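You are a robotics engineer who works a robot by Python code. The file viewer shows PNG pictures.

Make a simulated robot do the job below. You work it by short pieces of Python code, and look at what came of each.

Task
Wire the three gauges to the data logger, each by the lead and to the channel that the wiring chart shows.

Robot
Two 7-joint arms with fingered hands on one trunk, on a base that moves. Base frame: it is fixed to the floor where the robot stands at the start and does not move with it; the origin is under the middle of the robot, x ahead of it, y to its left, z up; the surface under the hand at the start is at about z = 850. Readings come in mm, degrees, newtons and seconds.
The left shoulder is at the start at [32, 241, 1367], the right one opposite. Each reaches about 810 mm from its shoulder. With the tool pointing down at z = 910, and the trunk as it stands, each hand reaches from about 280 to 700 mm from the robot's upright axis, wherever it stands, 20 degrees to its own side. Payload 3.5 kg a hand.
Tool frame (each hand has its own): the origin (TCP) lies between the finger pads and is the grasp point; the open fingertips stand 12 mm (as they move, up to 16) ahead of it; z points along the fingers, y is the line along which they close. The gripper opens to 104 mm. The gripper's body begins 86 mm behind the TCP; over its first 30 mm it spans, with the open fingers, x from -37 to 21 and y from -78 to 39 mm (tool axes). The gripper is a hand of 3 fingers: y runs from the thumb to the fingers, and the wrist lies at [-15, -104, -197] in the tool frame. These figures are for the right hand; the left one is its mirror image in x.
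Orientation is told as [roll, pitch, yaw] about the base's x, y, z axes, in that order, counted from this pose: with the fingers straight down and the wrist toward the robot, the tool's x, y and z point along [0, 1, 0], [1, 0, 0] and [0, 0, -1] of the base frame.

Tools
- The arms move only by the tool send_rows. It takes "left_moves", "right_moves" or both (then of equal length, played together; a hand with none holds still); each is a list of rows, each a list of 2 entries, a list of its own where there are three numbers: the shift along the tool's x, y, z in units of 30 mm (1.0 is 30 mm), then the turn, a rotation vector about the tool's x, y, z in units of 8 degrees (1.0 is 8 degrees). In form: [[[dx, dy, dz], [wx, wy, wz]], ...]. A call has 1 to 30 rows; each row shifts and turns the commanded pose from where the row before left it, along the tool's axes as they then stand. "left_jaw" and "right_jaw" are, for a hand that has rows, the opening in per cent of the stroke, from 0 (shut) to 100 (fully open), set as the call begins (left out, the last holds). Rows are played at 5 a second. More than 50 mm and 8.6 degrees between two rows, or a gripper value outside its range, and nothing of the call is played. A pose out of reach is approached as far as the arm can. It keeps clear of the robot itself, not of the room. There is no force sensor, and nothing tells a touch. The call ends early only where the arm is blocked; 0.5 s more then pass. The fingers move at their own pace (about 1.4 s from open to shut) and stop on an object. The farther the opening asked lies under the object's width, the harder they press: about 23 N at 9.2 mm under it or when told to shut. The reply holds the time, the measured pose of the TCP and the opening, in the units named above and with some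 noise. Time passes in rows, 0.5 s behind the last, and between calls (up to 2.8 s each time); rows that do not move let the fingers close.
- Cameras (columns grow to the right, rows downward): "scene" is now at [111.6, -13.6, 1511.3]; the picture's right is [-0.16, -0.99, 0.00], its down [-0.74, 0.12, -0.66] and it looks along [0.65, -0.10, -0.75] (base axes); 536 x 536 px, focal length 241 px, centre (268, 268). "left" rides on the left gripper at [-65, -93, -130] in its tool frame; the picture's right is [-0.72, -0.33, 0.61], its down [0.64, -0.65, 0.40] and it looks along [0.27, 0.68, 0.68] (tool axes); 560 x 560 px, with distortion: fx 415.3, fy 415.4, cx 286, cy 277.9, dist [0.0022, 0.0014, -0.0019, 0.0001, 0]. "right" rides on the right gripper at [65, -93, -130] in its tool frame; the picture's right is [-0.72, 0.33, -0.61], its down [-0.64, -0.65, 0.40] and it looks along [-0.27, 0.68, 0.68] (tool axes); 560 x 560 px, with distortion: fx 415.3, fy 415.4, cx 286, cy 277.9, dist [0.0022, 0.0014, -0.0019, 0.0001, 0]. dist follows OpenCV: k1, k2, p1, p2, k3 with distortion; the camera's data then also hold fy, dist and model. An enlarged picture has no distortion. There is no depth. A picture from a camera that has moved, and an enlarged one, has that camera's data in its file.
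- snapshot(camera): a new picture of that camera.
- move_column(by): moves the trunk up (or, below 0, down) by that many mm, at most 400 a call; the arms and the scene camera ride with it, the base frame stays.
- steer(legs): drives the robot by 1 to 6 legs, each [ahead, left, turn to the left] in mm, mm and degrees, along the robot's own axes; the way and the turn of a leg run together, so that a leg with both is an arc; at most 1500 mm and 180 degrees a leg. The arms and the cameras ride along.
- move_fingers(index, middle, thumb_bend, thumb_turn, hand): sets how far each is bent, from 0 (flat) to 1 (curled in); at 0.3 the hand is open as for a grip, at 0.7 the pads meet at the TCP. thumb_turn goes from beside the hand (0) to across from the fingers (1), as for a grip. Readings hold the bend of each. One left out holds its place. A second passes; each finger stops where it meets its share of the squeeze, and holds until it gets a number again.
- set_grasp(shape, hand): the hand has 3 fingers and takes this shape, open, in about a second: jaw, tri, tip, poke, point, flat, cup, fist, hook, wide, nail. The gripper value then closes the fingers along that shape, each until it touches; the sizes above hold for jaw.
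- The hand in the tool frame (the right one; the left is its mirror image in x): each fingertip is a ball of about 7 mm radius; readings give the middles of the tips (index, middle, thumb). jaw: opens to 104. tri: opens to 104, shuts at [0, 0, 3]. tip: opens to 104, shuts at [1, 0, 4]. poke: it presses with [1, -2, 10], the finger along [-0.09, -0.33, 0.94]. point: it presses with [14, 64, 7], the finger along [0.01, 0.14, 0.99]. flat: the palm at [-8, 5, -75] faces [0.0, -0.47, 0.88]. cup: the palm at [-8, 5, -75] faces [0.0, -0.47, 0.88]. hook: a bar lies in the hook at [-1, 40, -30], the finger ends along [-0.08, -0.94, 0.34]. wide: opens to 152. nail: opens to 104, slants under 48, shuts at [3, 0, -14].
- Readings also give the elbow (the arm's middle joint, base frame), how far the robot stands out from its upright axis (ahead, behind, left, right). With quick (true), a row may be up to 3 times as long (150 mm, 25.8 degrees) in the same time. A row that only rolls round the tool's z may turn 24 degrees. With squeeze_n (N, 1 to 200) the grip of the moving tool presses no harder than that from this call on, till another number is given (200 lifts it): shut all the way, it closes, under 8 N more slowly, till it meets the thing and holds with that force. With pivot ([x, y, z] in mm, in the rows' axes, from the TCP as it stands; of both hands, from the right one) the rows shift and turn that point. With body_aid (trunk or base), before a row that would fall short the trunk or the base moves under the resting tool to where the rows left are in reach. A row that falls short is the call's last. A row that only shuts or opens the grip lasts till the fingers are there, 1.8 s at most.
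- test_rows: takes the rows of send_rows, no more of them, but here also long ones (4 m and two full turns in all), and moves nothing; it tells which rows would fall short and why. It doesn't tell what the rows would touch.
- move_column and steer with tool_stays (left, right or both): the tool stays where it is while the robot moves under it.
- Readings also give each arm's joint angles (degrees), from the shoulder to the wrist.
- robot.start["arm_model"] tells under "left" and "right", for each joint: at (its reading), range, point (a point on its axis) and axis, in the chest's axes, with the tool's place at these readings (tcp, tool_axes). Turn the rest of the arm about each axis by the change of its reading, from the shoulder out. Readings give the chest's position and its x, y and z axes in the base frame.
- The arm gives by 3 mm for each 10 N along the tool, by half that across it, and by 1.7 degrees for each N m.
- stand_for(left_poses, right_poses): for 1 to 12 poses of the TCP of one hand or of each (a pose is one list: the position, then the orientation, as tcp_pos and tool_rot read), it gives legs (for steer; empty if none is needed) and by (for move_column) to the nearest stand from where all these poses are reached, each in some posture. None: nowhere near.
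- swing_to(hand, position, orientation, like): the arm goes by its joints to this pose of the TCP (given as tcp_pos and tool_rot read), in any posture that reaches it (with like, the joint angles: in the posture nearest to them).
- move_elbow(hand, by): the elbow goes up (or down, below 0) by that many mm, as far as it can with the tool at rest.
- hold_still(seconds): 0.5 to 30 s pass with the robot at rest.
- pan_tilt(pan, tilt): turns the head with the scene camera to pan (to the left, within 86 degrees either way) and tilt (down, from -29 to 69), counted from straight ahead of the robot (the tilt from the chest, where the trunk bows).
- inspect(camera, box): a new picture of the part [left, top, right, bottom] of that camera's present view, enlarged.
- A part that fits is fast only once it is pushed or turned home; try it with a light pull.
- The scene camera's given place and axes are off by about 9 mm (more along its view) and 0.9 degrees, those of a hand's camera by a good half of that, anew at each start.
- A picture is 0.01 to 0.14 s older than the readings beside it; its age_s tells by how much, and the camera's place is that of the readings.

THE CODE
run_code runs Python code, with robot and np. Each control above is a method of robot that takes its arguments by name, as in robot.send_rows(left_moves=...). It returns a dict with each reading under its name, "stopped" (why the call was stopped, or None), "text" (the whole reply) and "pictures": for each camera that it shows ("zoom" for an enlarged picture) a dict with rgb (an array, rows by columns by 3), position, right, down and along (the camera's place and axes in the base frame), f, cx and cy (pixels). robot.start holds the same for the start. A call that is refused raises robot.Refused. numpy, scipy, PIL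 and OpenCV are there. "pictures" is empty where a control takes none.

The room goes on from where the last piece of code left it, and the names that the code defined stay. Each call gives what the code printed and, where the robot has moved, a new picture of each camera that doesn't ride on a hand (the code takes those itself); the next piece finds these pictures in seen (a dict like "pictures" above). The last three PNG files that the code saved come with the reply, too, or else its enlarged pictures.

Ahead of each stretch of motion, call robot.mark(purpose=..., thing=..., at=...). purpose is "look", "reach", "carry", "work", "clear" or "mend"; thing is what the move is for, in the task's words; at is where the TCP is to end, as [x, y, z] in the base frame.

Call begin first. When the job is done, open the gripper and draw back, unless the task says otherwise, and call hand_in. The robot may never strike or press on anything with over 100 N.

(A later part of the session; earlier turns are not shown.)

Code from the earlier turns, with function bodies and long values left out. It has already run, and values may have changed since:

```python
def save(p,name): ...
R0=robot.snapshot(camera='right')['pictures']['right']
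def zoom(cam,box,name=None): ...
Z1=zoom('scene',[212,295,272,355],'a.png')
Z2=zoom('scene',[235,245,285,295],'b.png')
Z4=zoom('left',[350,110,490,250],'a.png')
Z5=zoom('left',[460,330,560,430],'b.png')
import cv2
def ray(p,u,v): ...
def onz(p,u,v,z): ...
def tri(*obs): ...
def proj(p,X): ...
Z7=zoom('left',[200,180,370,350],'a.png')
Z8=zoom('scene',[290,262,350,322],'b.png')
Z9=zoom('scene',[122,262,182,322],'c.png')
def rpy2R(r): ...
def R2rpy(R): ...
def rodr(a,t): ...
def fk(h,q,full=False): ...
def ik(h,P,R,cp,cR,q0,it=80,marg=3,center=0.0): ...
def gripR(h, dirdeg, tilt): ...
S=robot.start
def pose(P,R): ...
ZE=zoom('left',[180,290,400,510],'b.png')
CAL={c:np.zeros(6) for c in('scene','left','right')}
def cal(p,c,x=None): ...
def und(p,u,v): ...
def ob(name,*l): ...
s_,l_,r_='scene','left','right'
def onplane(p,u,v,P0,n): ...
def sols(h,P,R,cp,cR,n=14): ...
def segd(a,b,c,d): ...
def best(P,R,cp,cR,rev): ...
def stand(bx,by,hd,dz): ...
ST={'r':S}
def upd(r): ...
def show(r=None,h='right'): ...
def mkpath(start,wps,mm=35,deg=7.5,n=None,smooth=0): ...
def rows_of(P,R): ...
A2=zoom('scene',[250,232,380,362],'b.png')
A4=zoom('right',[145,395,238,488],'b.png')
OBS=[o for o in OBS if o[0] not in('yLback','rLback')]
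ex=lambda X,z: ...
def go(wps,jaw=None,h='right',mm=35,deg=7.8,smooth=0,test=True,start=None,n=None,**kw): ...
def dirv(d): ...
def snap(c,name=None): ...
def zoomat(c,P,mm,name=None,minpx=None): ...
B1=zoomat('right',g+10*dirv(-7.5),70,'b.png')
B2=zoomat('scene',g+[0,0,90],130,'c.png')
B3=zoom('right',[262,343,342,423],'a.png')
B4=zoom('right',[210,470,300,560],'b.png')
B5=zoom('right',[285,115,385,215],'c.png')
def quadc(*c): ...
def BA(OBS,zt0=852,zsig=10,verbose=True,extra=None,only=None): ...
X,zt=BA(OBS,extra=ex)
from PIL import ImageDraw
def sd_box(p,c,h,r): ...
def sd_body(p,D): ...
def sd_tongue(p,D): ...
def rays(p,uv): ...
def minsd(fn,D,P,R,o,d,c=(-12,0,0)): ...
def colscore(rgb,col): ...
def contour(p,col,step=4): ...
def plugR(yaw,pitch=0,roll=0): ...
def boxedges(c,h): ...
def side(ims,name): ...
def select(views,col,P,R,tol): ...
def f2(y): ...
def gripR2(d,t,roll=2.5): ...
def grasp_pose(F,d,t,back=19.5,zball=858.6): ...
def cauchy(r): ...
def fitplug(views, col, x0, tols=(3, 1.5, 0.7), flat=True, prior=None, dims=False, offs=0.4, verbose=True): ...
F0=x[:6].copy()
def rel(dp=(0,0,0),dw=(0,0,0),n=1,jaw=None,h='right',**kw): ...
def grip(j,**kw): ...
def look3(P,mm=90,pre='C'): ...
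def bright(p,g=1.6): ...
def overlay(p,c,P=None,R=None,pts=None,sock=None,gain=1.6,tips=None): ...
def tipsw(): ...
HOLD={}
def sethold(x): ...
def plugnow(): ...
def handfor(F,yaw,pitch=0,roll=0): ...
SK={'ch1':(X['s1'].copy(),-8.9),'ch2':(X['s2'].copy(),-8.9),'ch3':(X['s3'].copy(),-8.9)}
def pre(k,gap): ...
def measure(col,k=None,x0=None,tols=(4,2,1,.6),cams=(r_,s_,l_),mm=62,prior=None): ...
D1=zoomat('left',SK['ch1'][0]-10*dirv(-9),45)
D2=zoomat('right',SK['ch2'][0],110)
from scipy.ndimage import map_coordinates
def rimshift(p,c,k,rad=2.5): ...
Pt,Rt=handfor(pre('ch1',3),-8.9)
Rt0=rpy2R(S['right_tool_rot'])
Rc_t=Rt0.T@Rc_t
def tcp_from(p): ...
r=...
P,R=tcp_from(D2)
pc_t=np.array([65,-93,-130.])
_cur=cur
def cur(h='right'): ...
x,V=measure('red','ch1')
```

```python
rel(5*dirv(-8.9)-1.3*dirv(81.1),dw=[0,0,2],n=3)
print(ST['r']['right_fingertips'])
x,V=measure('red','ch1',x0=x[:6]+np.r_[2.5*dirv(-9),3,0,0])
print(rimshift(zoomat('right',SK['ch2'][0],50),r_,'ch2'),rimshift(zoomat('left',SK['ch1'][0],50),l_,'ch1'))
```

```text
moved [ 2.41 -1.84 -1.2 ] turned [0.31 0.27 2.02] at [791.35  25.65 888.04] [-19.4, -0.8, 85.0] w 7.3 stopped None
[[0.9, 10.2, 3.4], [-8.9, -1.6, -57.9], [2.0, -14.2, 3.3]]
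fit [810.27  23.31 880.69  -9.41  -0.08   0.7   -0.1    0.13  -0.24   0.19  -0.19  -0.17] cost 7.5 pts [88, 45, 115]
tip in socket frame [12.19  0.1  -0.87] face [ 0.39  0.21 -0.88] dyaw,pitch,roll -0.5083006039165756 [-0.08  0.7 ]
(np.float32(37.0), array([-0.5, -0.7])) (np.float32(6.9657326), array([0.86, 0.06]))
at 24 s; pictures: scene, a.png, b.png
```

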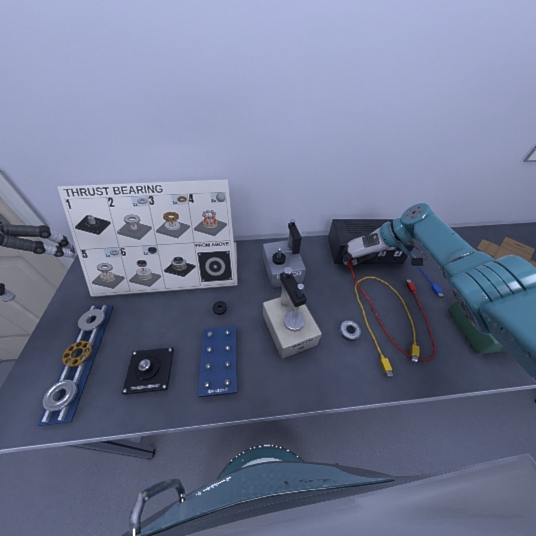

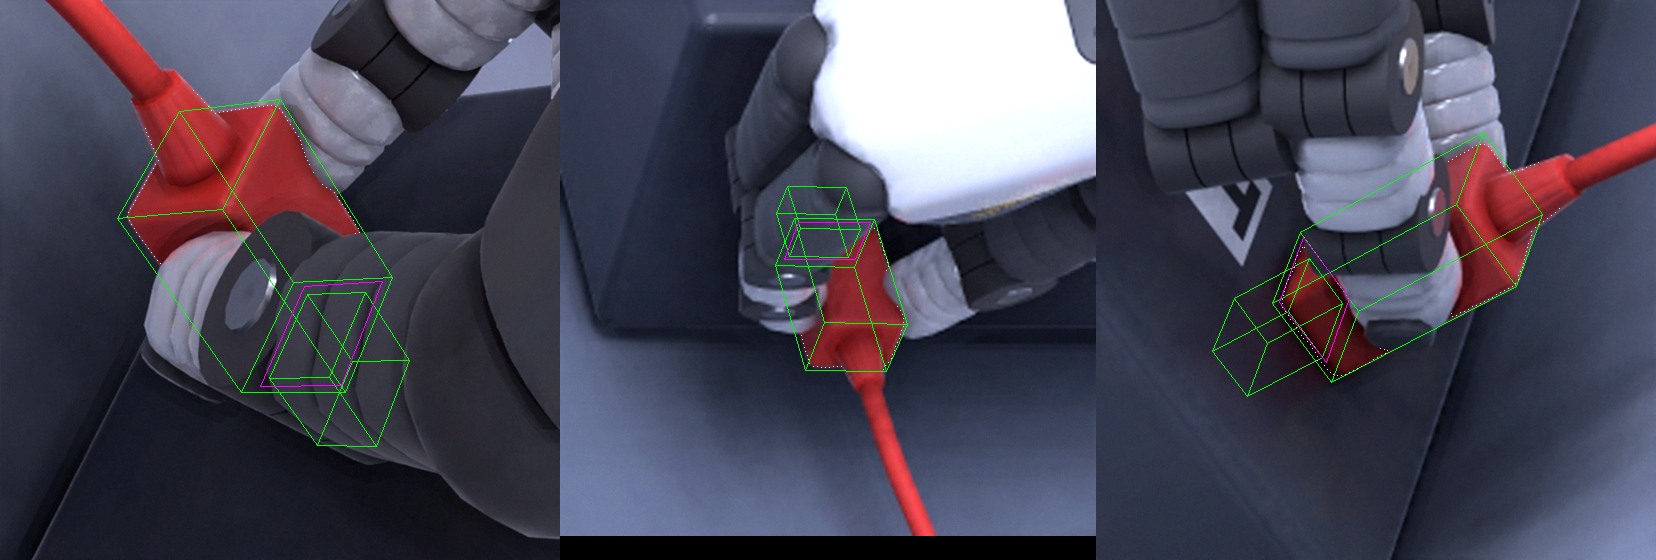

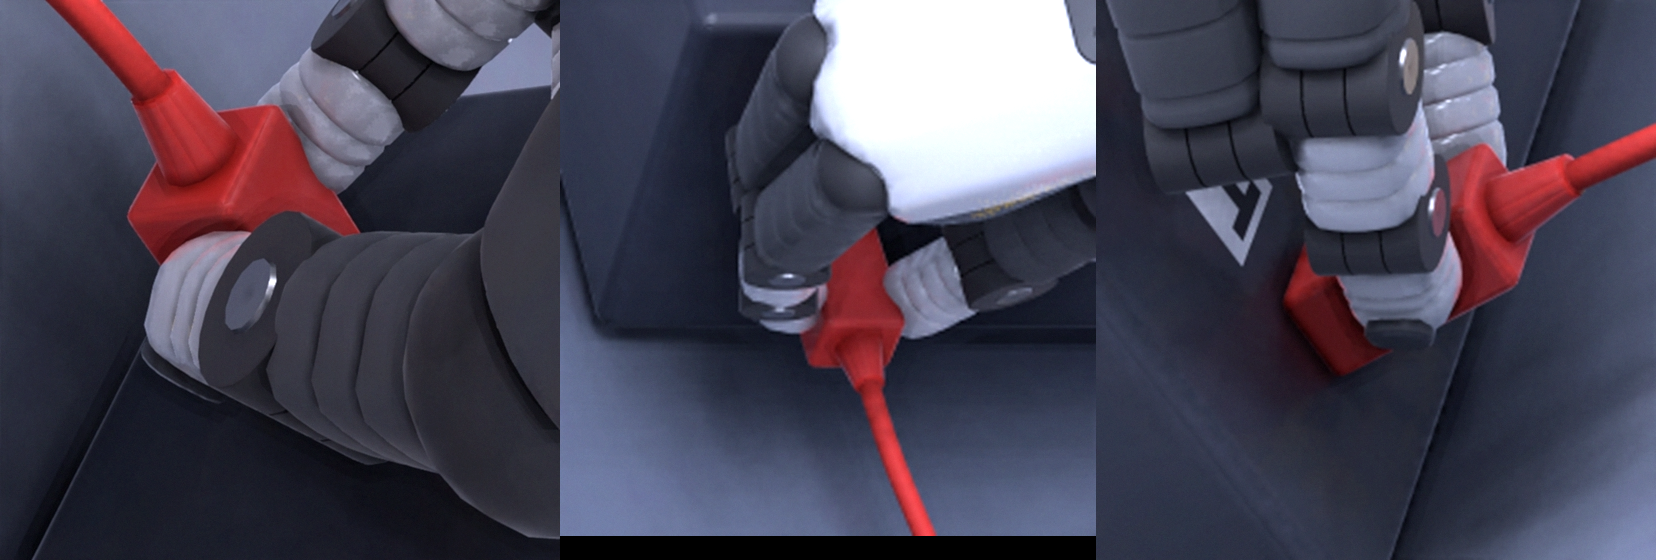

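```python
xh=x[:6].copy()
rel(-8*dirv(-8.9),n=2)
print(ST['r']['right_fingertips'])
x,V=measure('red','ch1',x0=xh)
```

```text
moved [-1.94  0.47  0.96] turned [-0.25 -0.57 -0.25] at [789.41  26.12 888.99] [-19.8, -0.7, 84.7] w 7.3 stopped None
[[0.9, 10.2, 3.4], [-8.9, -1.6, -57.9], [0.0, -13.8, 3.2]]
fit [809.12  23.16 882.3   -8.76   0.27  -0.06  -0.27  -0.35   0.35   0.03  -0.47   0.29] cost 7.2 pts [84, 33, 99]
tip in socket frame [11.08 -0.09  0.67] face [-0.72 -0.12  0.72] dyaw,pitch,roll 0.1442573574787982 [ 0.27 -0.06]
at 25 s; pictures: scene, a.png, b.png
```

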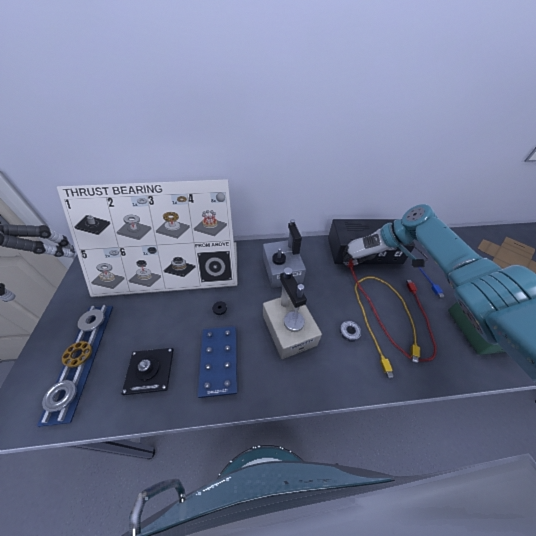

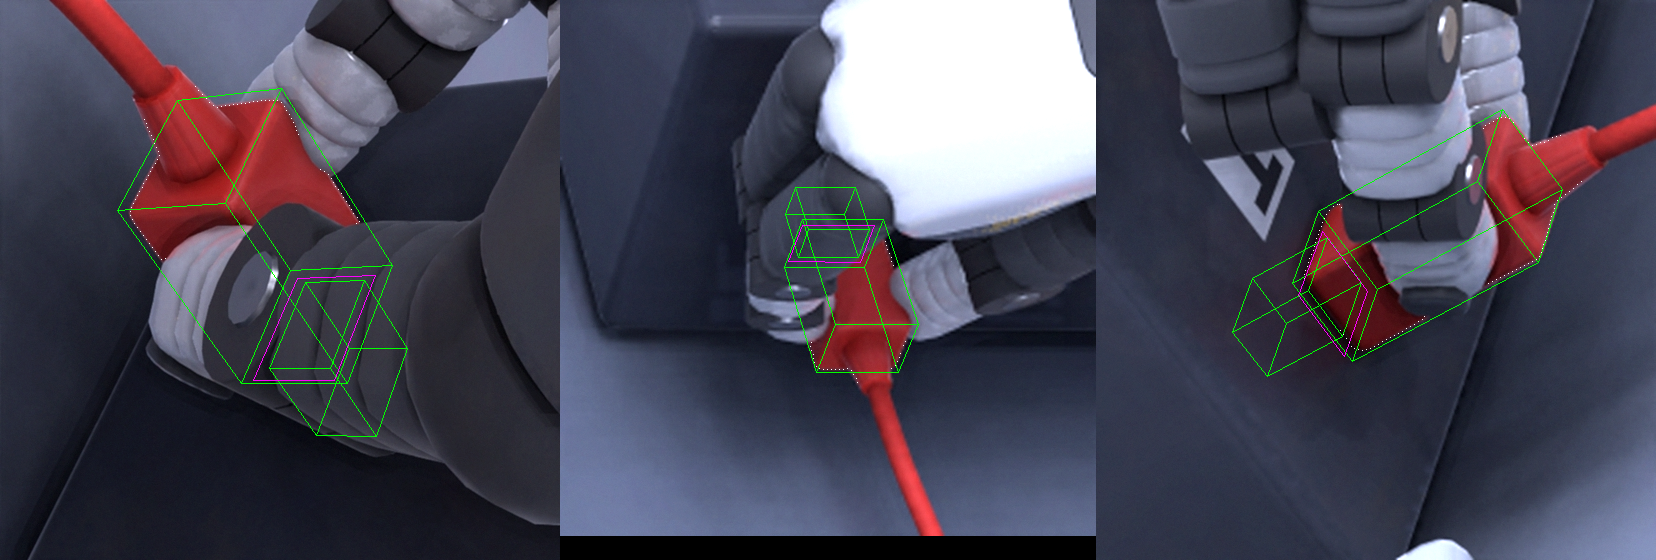

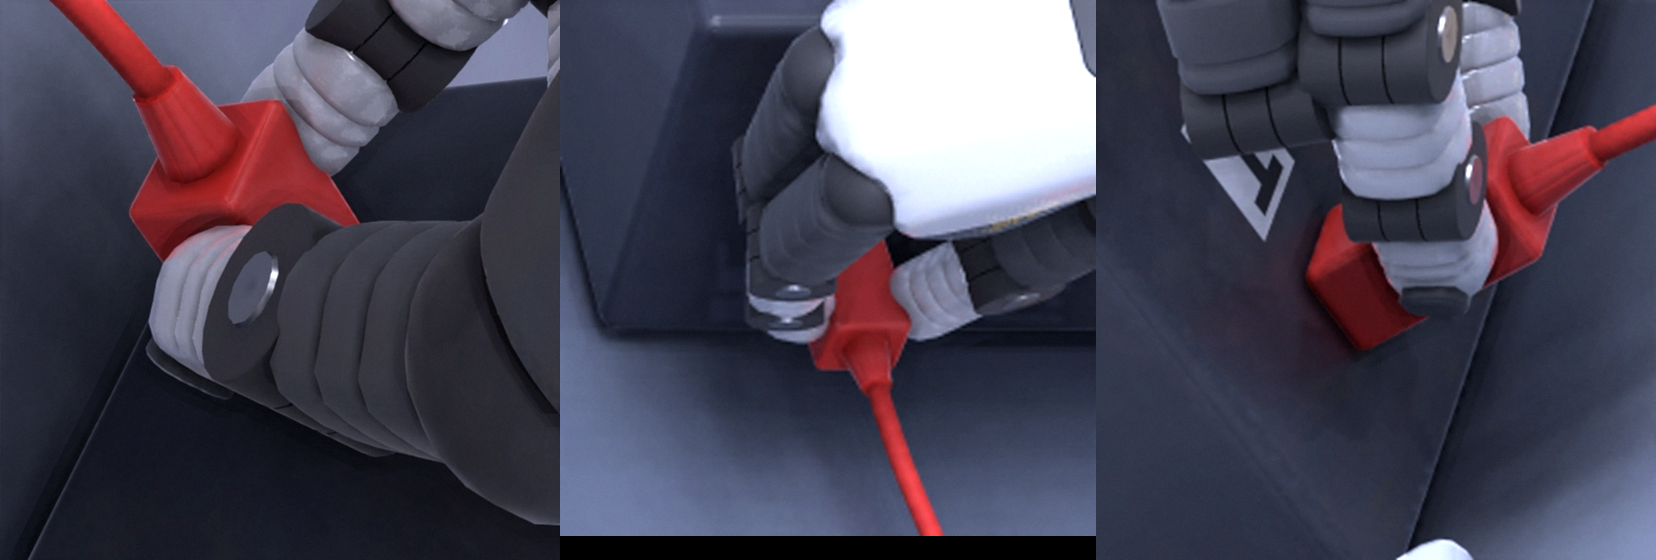

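```python
def onflat(x): return [(x[2]-856.9)/.3]
E1=zoomat('scene',[480,55,857],80);E2=zoomat('scene',[500,-50,857],110);E3=zoomat('scene',[560,-20,857],330,'b.png')
x,V=fitplug([(s_,E1),(s_,Z1),(l_,Z5)],'yellow',[474,53,857,176,0,0],tols=(5,2,1),prior=onflat);YL=x[:6].copy()
side([overlay(p,c,x[:3],plugR(*x[3:6]),uv) for c,p,uv,o,d in V[:2]]+[bright(E2)],'a.png')
```

```text
fit [472.19  53.24 856.8  175.93  -0.     0.01   0.13  -0.17  -0.45  -0.03   0.29  -0.1 ] cost 5.0 pts [141, 48, 115]
at 25 s; pictures: b.png, a.png
```

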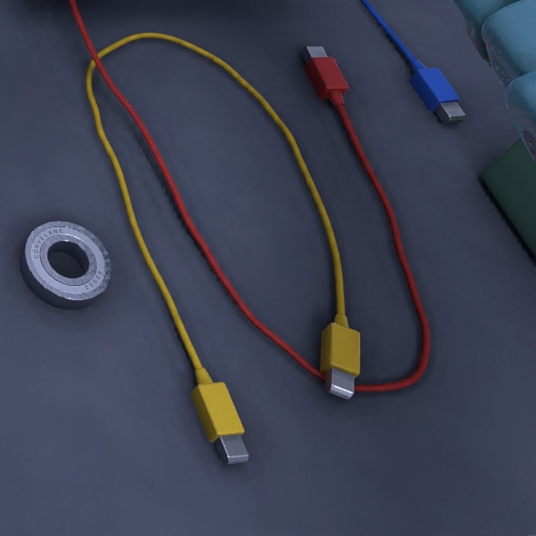

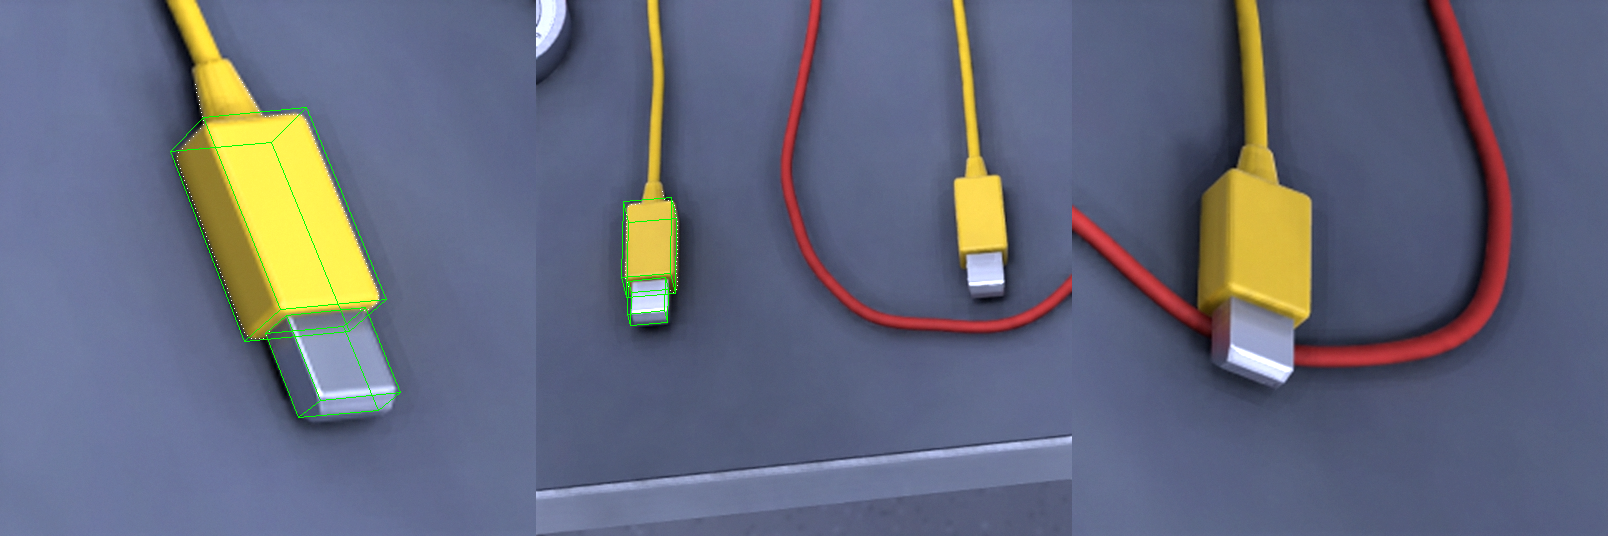

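```python
P,R=cur()
H1=zoomat('left',P+R@[0,0,-60],200);H2=zoomat('scene',P+R@[0,0,-60],200)
def axesov(p,c):
    im=bright(p,1.6);d=ImageDraw.Draw(im);q=cal(p,c)
    for nm,t in dict(a=[-28,45,-30],b=[-28,35,-75],c=[24,35,-75],d=[20,45,-40],e=[0,0,0],f=[-15,-104,-197],g=[21,39,-86],h=[21,0,-116]).items():
        u,v=proj(q,P+R@t);d.ellipse([u-2,v-2,u+2,v+2],fill=(0,255,0));d.text((u+3,v),nm,fill=(0,255,0))
    return im
side([axesov(H1,l_),axesov(H2,s_)],'a.png')
```

```text
at 25 s; pictures: a.png
```

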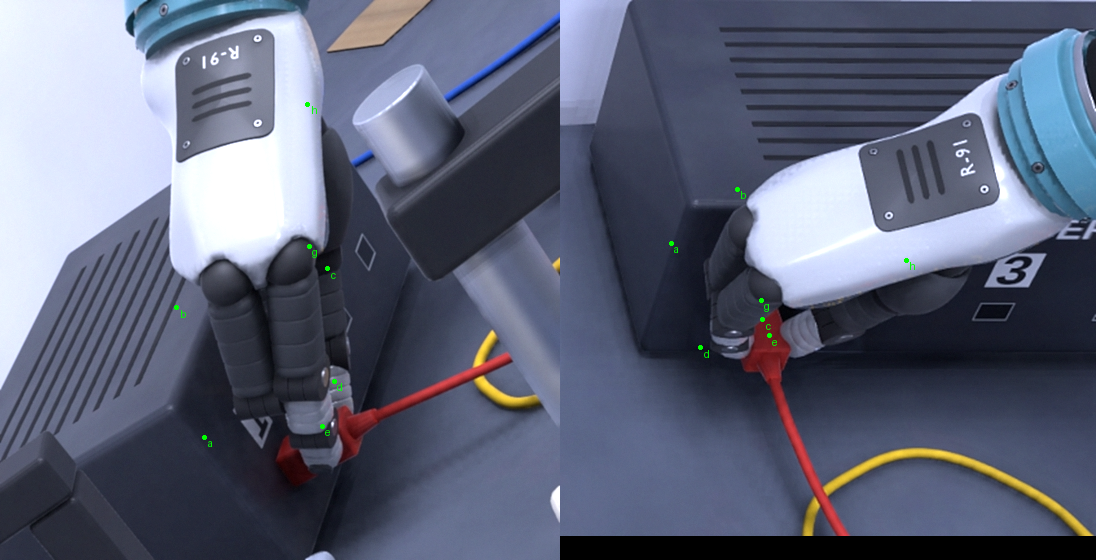

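```python
def tl_(a,b):
    Xw,e=tri((cal(H1,l_),*a),(cal(H2,s_),*b));return R.T@(Xw-P),e
print('idx PIP cap',tl_((326,376),(173,336)));print('idx DIP cap',tl_((333,420),(172,348)))
print('idx MCP',tl_((293,265),(203,287)));print('mid MCP',tl_((226,285),(180,228)))
print('mid PIP front',[R.T@(onplane(cal(H1,l_),u,v,P+R@[0,y,0],R[:,1])-P) for u,v in[(237,415),(233,398)] for y in(25,32)])
# gauge faces from their labels
ob('runLa',(r_,B5,428,79),(l_,Z7,155,399));ob('runLb',(r_,B5,349,107),(l_,Z7,179,413));ob('runRa',(r_,B5,370,341),(l_,Z7,277,284));ob('runRb',(r_,B5,284,367),(l_,Z7,298,300))
for n in('runLa','runLb','runRa','runRb'):print(n,tri(*[(cal(o[2],o[1]),o[3],o[4]) for o in OBS if o[0]==n]))
def hdir(p,c,a,b,z):
    A,B=onz(cal(p,c),*a,z),onz(cal(p,c),*b,z);return np.degrees(np.arctan2(*(A-B)[[1,0]]))-90,A,B
print(hdir(B5,r_,(428,79),(370,341),911),hdir(Z7,l_,(155,399),(277,284),911),hdir(A2,s_,(102,222),(195,207),911))
print('wid',hdir(Z9,s_,(183,398),(379,341),911),hdir(A2,s_,(151,496),(240,466),911))
print('bore',hdir(Z8,s_,(221,374),(365,362),911))
print('width back',onz(cal(A2,s_),50,332,914),onz(cal(ZE,l_),264,71,914),onz(cal(A2,s_),130,330,914))
Pg,Rg=grasp_pose(YL[:3],YL[3],16,back=20,zball=861)
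wp=[(P+R@[0,0,-45],R),([690,35,975],gripR2(-60,16)),([580,45,975],gripR2(-125,16)),(Pg+[0,0,85],Rg)]
Ps,Rs=mkpath((P,R),wp,smooth=2);print(len(Ps));print(robot.test_rows(right_moves=rows_of(Ps,Rs))['text'])
Ps,Rs=mkpath((P,R),wp+[(Pg,Rg)],deg=9);print(robot.test_rows(right_moves=rows_of(Ps,Rs))['text'])
```

```text
idx PIP cap (array([ 13.63,  29.61, -34.73]), [0.1, 0.1])
idx DIP cap (array([ 10.06,  21.86, -13.46]), [0.1, 0.1])
idx MCP (array([ 13.16,  34.34, -79.14]), [0.1, 0.1])
mid MCP (array([ -9.01,  39.27, -80.68]), [0.6, 0.6])
mid PIP front [array([-21.14,  25.  , -25.19]), array([-18.93,  32.  , -28.89]), array([-20.87,  25.  , -32.04]), array([-18.67,  32.  , -35.67])]
runLa (array([753.8, 267.7, 913.4]), [0.4, 0.4])
runLb (array([753.4, 268. , 898.2]), [0.4, 0.4])
runRa (array([757.6, 195.9, 913.4]), [0.7, 0.7])
runRb (array([757.8, 196.7, 898.1]), [0.5, 0.5])
(np.float64(3.504289399812862), array([757.37, 274.95, 911.  ]), array([761.82, 202.25, 911.  ])) (np.float64(2.650860783199917), array([755.74, 269.03, 911.  ]), array([759.08, 196.75, 911.  ])) (np.float64(2.438140665521246), array([756.15, 267.64, 911.  ]), array([759.23, 195.33, 911.  ]))
wid (np.float64(11.75019140606824), array([545.31, 276.06, 911.  ]), array([557.62, 216.86, 911.  ])) (np.float64(9.477476588387177), array([546.29, 275.81, 911.  ]), array([556.13, 216.87, 911.  ]))
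bore (np.float64(-3.7799531812723615), array([ 474.34, -214.07,  911.  ]), array([ 471.16, -262.15,  911.  ]))
width back [667.4  320.13 914.  ] [687.13 226.44 914.  ] [660.41 265.88 914.  ]
27
every row is in reach
right fingertips at the last pose, as now bent (base frame): [[492.0, 40.0, 945.0], [500.0, 55.0, 1007.0], [493.0, 64.0, 945.0]]
every row is in reach
right fingertips at the last pose, as now bent (base frame): [[492.0, 40.0, 860.0], [500.0, 55.0, 922.0], [493.0, 64.0, 860.0]]
at 25 s; pictures: scene
```

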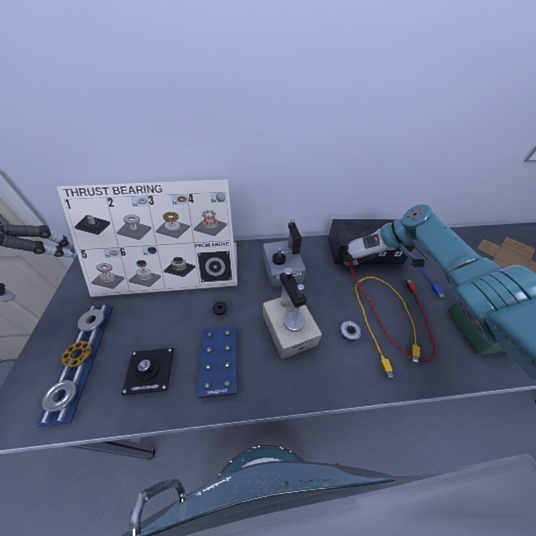

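```python
SK['RUN']=(X['run'].copy(),3.0);SK['WID']=(X['wid'].copy(),11.5);SK['BORE']=(X['bore'].copy(),-3.3)
Pg,Rg=grasp_pose(YL[:3],YL[3],12,back=20,zball=861)
P,R=cur()
wp=[(P+R@[0,0,-45],R,25),([690,35,975],gripR2(-60,16)),([580,45,975],gripR2(-125,14)),(Pg+[0,0,85],Rg)]
Ps,Rs=mkpath((P,R),wp+[(Pg,Rg)],deg=9);t=robot.test_rows(right_moves=rows_of(Ps,Rs))['text'];print(t);assert 'every row is in' in t
robot.mark(purpose='clear',thing="red lead's plug in channel 1",at=(P+R@[0,0,-45]).tolist())
grip(36)
robot.mark(purpose='reach',thing="yellow lead's plug",at=Pg.tolist())
go(wp,start=cur(),smooth=2,deg=8.3);show()
G1=zoomat('right',YL[:3]+[14,0,0],70)
x,V=fitplug([(r_,G1),(s_,E1),(s_,Z1),(l_,Z5)],'yellow',YL,prior=onflat)
side([overlay(G1,r_,YL[:3],plugR(*YL[3:6]),V[0][2]),bright(snap('right'))],'a.png')
```

```text
every row is in reach
right fingertips at the last pose, as now bent (base frame): [[492.0, 41.0, 860.0], [496.0, 55.0, 922.0], [493.0, 65.0, 860.0]]
w 37.9 [[-0.5, 25.9, 4.0], [-9.3, -4.3, -48.5], [0.3, -27.3, 3.0]] [0.55, 0.94, 0.55, 1.0] [787.4, 26.2, 889.7] None
24 rows; pos err [-0.84 -0.58 -1.47] rot err [-0.07 -0.28  0.08]
time 31.9
stopped None
right_tcp_pos [492.6, 50.2, 947.8]
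right_tool_rot [-11.8, -2.5, -94.0]
right_gripper_width 39.0
right_fingertips [[-0.5, 25.9, 4.0], [-9.0, -4.6, -47.2], [0.3, -27.3, 3.0]]
right_bend [0.55, 0.93, 0.55, 1.0]
right_joint angles [79.8, 52.5, -107.7, 123.8, 69.6, -112.5, 167.2]
right_elbow [442.7, -83.1, 1241.2]
robot x, y, heading [199.6, 375.5, 0.2]
chest position [221.1, 376.8, 1298.3]
fit [472.16  53.25 856.84 175.94  -0.     0.01  -0.08   0.06   0.14  -0.17  -0.35  -0.01   0.28  -0.09] cost 4.7 pts [17, 139, 36, 112]
at 32 s; pictures: scene, a.png
```

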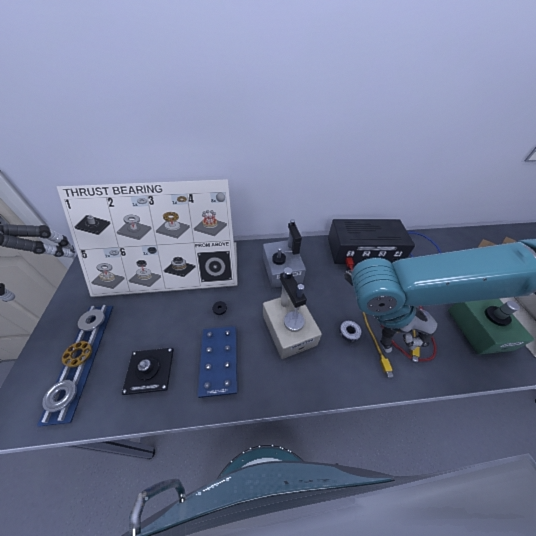

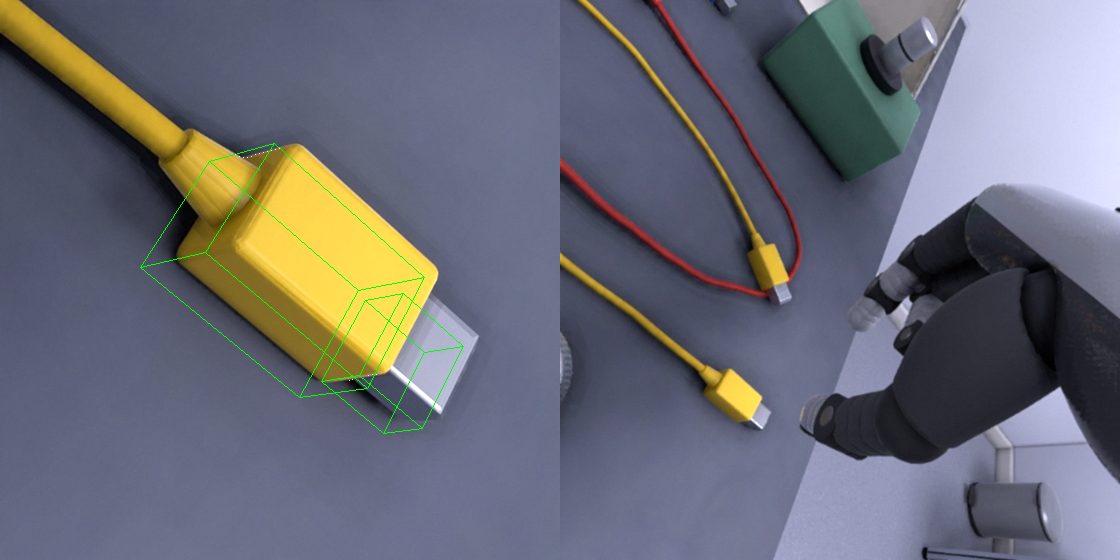

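```python
def center_obs(c,p,col,x0,tols=(6,3,1.2,.7)):
    x,V=fitplug([(c,p)],col,x0,tols=tols,prior=lambda x:[(x[2]-x0[2])/.05],offs=.01,verbose=False)
    C=x[:3]+plugR(*x[3:6])@[-14,0,0];print(c,x[:4],len(V[0][2]));return (c,p,*proj(cal(p,c),C))
ob('yLc',*[center_obs(c,p,'yellow',YL) for c,p in[(r_,G1),(s_,E1),(s_,Z1),(l_,Z5)]])
ob('rLc',*[center_obs(c,p,'red',F0) for c,p in[(r_,B1),(r_,A4),(s_,Z2),(l_,Z4),(s_,B2)]])
G2=zoom('right',[190,0,400,210],'a.png');G3=zoomat('scene',X['boretop']-[0,0,40],170,'b.png')
```

```text
right [469.77  50.55 856.8  175.9 ] 156
scene [472.02  53.46 856.8  175.92] 138
scene [471.82  52.44 856.8  176.25] 53
left [472.29  53.54 856.8  175.89] 115
right [721.22 -30.59 856.76  -8.91] 158
right [721.98 -30.57 856.76  -8.59] 126
scene [721.2  -30.3  856.76  -7.31] 56
left [720.72 -29.72 856.76  -8.84] 59
scene [720.75 -29.75 856.76  -8.54] 67
at 32 s; pictures: a.png, b.png
```

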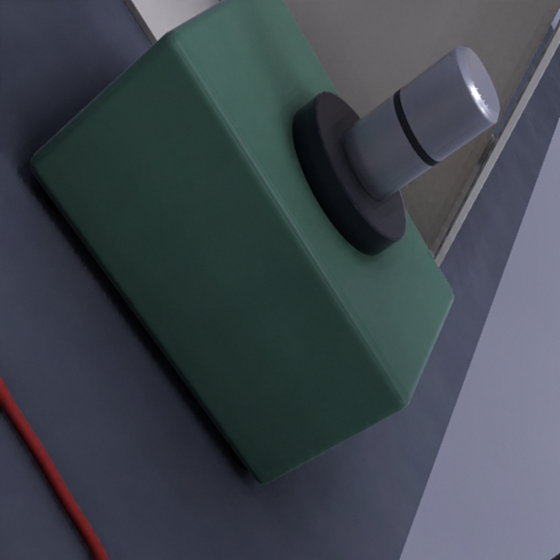

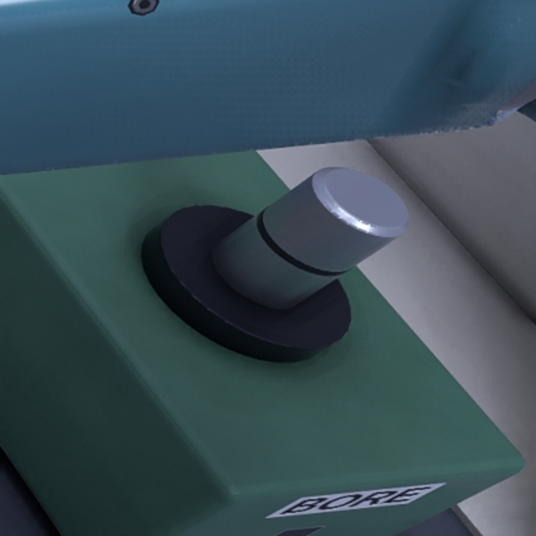

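```python
def rimobs(c,p,k):
    s,sh=rimshift(p,c,k);q=cal(p,c);k_=p['f']/((SK[k][0]-q['position'])@q['along']);return (c,p,*(proj(q,SK[k][0])+sh*k_))
ob('boretop',(r_,G2,483,84),(s_,G3,365,196))
ob('s2',rimobs(r_,D2,'ch2'));ob('s1',rimobs(l_,D1,'ch1'))
OBS=[o for o in OBS if o[0] not in('rLbackL','rLfrontR','T_logFR','T_logFL','bLtip','rRtip','yLtip','boreFRt','widFRt','logFLt','logFRt')]
ex=lambda X,z:[(X['s1'][2]-X['s4'][2])/.2,(X['s2'][2]-X['s4'][2])/.2,(X['s3'][2]-X['s4'][2])/.2,(X['yLc'][2]-X['rLc'][2])/.2,(X['wid'][2]-X['bore'][2])/.3,(X['wid'][2]-X['run'][2])/.3]
CALold={k:v.copy() for k,v in CAL.items()}
X,zt=BA(OBS,extra=ex)
```

```text
{'scene': array([-6.18, -3.59,  4.74, -0.07,  1.03,  0.06]), 'left': array([ 3.44, -0.97, -6.82, -0.42,  0.03, -0.5 ]), 'right': array([-1.9 , -2.75, -9.56, -0.2 , -0.03, -0.02])} zt 857.9491963845209 cost 21.46886679712441
('left', 62.0, 9.0, 214.0) [ 0.3  -0.08 -0.14  0.02  0.09 -0.  ]
('left', 89.0, 132.0, 202.0) [-0.08 -0.01  0.02 -0.   -0.03 -0.01]
('left', 89.0, 132.0, 213.0) [-0.12  0.06  0.06 -0.04 -0.03 -0.01]
('right', 62.0, -44.0, 210.0) [ 0.17  0.09  0.04 -0.02  0.07  0.04]
('right', 95.0, 19.0, 210.0) [-0.08  0.29 -0.16 -0.11 -0.03  0.02]
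('right', 98.0, -18.0, 175.0) [-0.12 -0.26  0.19  0.03 -0.02 -0.02]
('right', 98.0, 24.0, 176.0) [-0.15 -0.09 -0.17  0.03 -0.02 -0.03]
('right', 107.0, -7.0, 165.0) [ 0.13 -0.09  0.05  0.01  0.01 -0.01]
('scene', 19.0, -2.0, 252.0) [-0.11 -0.09  0.06 -0.01 -0.02  0.01]
('scene', 52.0, 60.0, 252.0) [ 0.03  0.11 -0.   -0.01  0.01 -0.02]
('scene', 54.0, 60.0, 240.0) [ 0.04 -0.05 -0.04  0.02  0.02  0.01]
T_card [ 630.54 -341.52  858.99] [0.3, 0.2]
T_card2 [ 441.46 -330.26  858.33] [0.9, 0.5]
T_runFR [754.77 181.24 859.67] [0.6, 0.7, 0.6]
T_widFR [558.58 197.42 858.96] [1.0, 0.9]
bore [ 469.25 -237.95  884.6 ] [0.3, 0.2]
boretop [ 534.73 -241.74  976.75] [0.5, 0.2, 0.5, 0.6]
rLc [705.84 -29.43 859.56] [0.2, 0.3, 0.4, 0.4, 0.2]
rLtipL [731.62 -27.42 863.65] [0.3, 0.9, 0.3, 0.6, 0.3]
rLtipR [730.24 -39.15 863.16] [0.2, 1.1, 0.6, 0.6, 0.7]
ring [583.05 100.54 866.54] [0.4, 0.4]
run [752.76 230.08 884.57] [0.1, 0.3, 0.1]
runLa [750.92 265.45 917.11] [0.1, 0.2]
runLb [750.55 265.62 901.97] [0.0, 0.1]
runRa [754.99 193.82 917.33] [0.4, 1.0]
runRb [755.14 194.55 901.99] [0.2, 0.5]
runtop [ 853.85  206.11 1021.67] [0.5, 0.4, 0.4, 1.2]
s1 [808.24  22.19 884.71] [0.4, 0.2, 0.5, 0.5, 0.6, 0.3, 0.1]
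s2 [800.61 -27.19 884.67] [0.4, 0.2, 1.2, 0.4, 0.2, 0.2, 0.1]
s3 [792.99 -76.52 884.69] [0.4, 0.3, 1.2, 0.3, 0.2, 0.5, 0.3]
s4 [ 785.16 -125.42  884.7 ] [0.4, 0.2, 0.8, 0.2, 0.3]
wid [547.88 244.61 884.58] [0.4, 0.5, 0.3]
widind [ 596.53  255.38 1067.  ] [0.1, 0.1]
widtop [ 652.81  266.57 1051.39] [0.7, 0.4]
yLc [484.65  50.98 859.53] [0.1, 0.4, 0.6, 0.3]
at 32 s; pictures: none, as the robot has not moved
```

```python
ZP=859.55
def onflat(x): return [(x[2]-ZP)/.3]
for k,n in dict(ch1='s1',ch2='s2',ch3='s3',RUN='run',WID='wid',BORE='bore').items():SK[k]=(X[n].copy(),SK[k][1])
SK['RUN']=(SK['RUN'][0],3.3)
x,V=fitplug([(r_,G1),(s_,E1),(s_,Z1),(l_,Z5)],'yellow',np.r_[X['yLc']+14*dirv(176),176,0,0],prior=onflat);YL=x[:6].copy()
Pg,Rg=grasp_pose(YL[:3],YL[3],12,back=20,zball=861.8);print(Pg)
def tipsw():
    P,R=cur('right');return np.array([P+R@t for t in ST['r']['right_fingertips']])
go([(Pg+[0,0,15],Rg),(Pg,Rg,10)],start=cur());show()
G4=zoomat('right',YL[:3]+[14,0,0],80)
x,V=fitplug([(r_,G4)],'yellow',YL,prior=onflat,offs=.01)
print('tips in plug frame',(tipsw()-x[:3])@plugR(*x[3:6]))
side([overlay(G4,r_,x[:3],plugR(*x[3:6]),V[0][2],tips=tipsw()[[0,2]]),bright(zoomat('scene',Pg,100))],'a.png')
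```

```text
fit [470.73  52.29 859.64 176.01   0.     0.01  -0.34   0.14  -0.02  -0.25  -0.35  -0.02   0.64  -0.05] cost 6.5 pts [157, 141, 25, 66]
[491.44  51.   865.32]
4 rows; pos err [ 0.98 -0.51 -1.71] rot err [-0.21  0.09  0.04]
time 33.1
stopped None
right_tcp_pos [492.1, 49.1, 865.6]
right_tool_rot [-12.2, -2.6, -93.7]
right_gripper_width 39.0
right_fingertips [[-0.5, 25.9, 4.0], [-9.0, -4.6, -47.2], [0.3, -27.3, 3.0]]
right_bend [0.55, 0.93, 0.55, 1.0]
right_joint angles [71.5, 47.0, -112.6, 112.3, 61.6, -103.2, 166.4]
right_elbow [450.2, -67.8, 1198.4]
robot x, y, heading [199.6, 375.5, 0.2]
chest position [221.8, 375.2, 1296.3]
fit [472.8   53.03 859.42 175.57   0.    -0.     0.    -0.  ] cost 1.6 pts [100]
tips in plug frame [[-18.64  27.08   1.61]
 [-20.76  -5.86  51.95]
 [-19.18 -26.11  -0.1 ]]
at 33 s; pictures: scene, a.png
```

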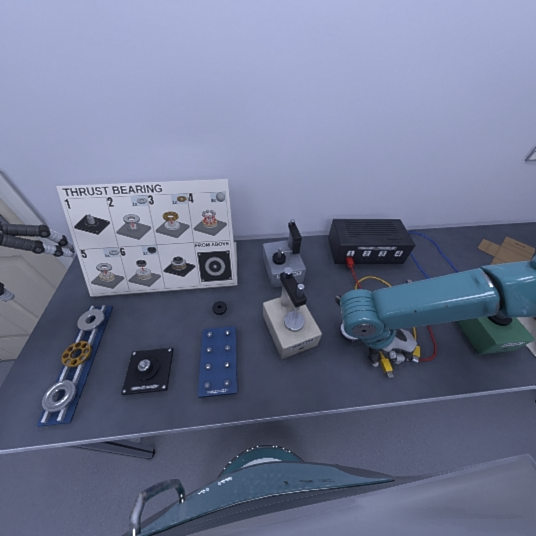

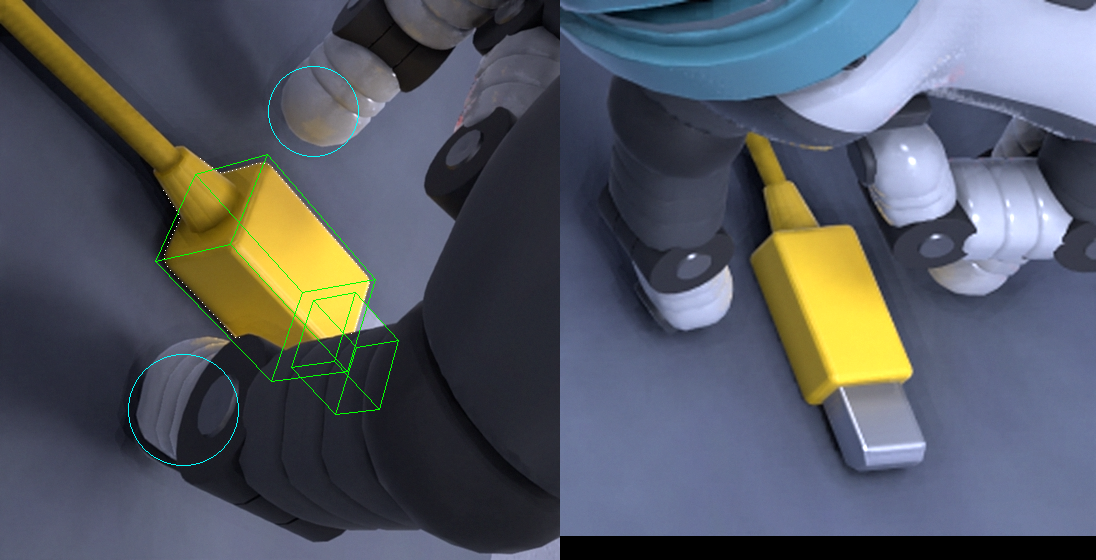

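```python
grip(0)
P,R=cur()
def nominal_hold(d,t,back=20):
    # plug held as it lay: level, pinch 'back' behind its face
    Pn,Rn=grasp_pose([0,0,0],d,t,back=back,zball=1.5);HOLD['p']=Rn.T@(-Pn);HOLD['R']=Rn.T@plugR(d)
nominal_hold(YL[3],12)
Pe,Re=handfor(pre('RUN',7)-80*dirv(93.3)+[0,0,12],3.3)
robot.mark(purpose='carry',thing="yellow lead's plug to the RUNOUT gauge",at=handfor(SK['RUN'][0],3.3)[0].tolist())
wp=[(P+[0,0,22],R,11),([515,42,945],gripR2(-170,12)),([585,35,965],gripR2(-115,12)),([665,70,955],gripR2(-50,12)),(Pe,Re,25)]
go(wp,start=(P,R),smooth=2,deg=8.2);show()
x,V=measure('yellow',None)
G5=zoomat('right',SK['RUN'][0],100);side([overlay(G5,r_,sock=SK['RUN']),bright(snap('right')),bright(zoomat('left',SK['RUN'][0],260))],'c.png')
```

```text
w 10.5 [[0.7, 11.4, 3.7], [-8.0, -4.3, -51.5], [-0.5, -14.1, 3.2]] [0.67, 0.96, 0.65, 1.0] [492.2, 49.3, 865.9] None
25 rows; pos err [-1.98  0.83  1.31] rot err [0.36 0.1  0.01]
time 40.7
stopped None
right_tcp_pos [714.8, 147.7, 902.8]
right_tool_rot [-12.1, -2.9, 93.3]
right_gripper_width 10.1
right_fingertips [[0.7, 11.4, 3.7], [-8.0, -2.9, -58.9], [0.1, -13.2, 1.9]]
right_bend [0.67, 1.0, 0.65, 1.0]
right_joint angles [73.2, 45.6, -96.5, 70.6, 128.2, -46.3, -96.3]
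right_elbow [458.1, -59.2, 1215.6]
robot x, y, heading [199.6, 375.4, 0.2]
chest position [221.5, 376.5, 1299.6]
fit [735.43 149.3  896.75   3.63   1.86   0.16  -0.48  -0.39   0.14  -0.2   -0.4    0.21] cost 8.5 pts [64, 43, 103]
at 41 s; pictures: scene, a.png, b.png, c.png
```

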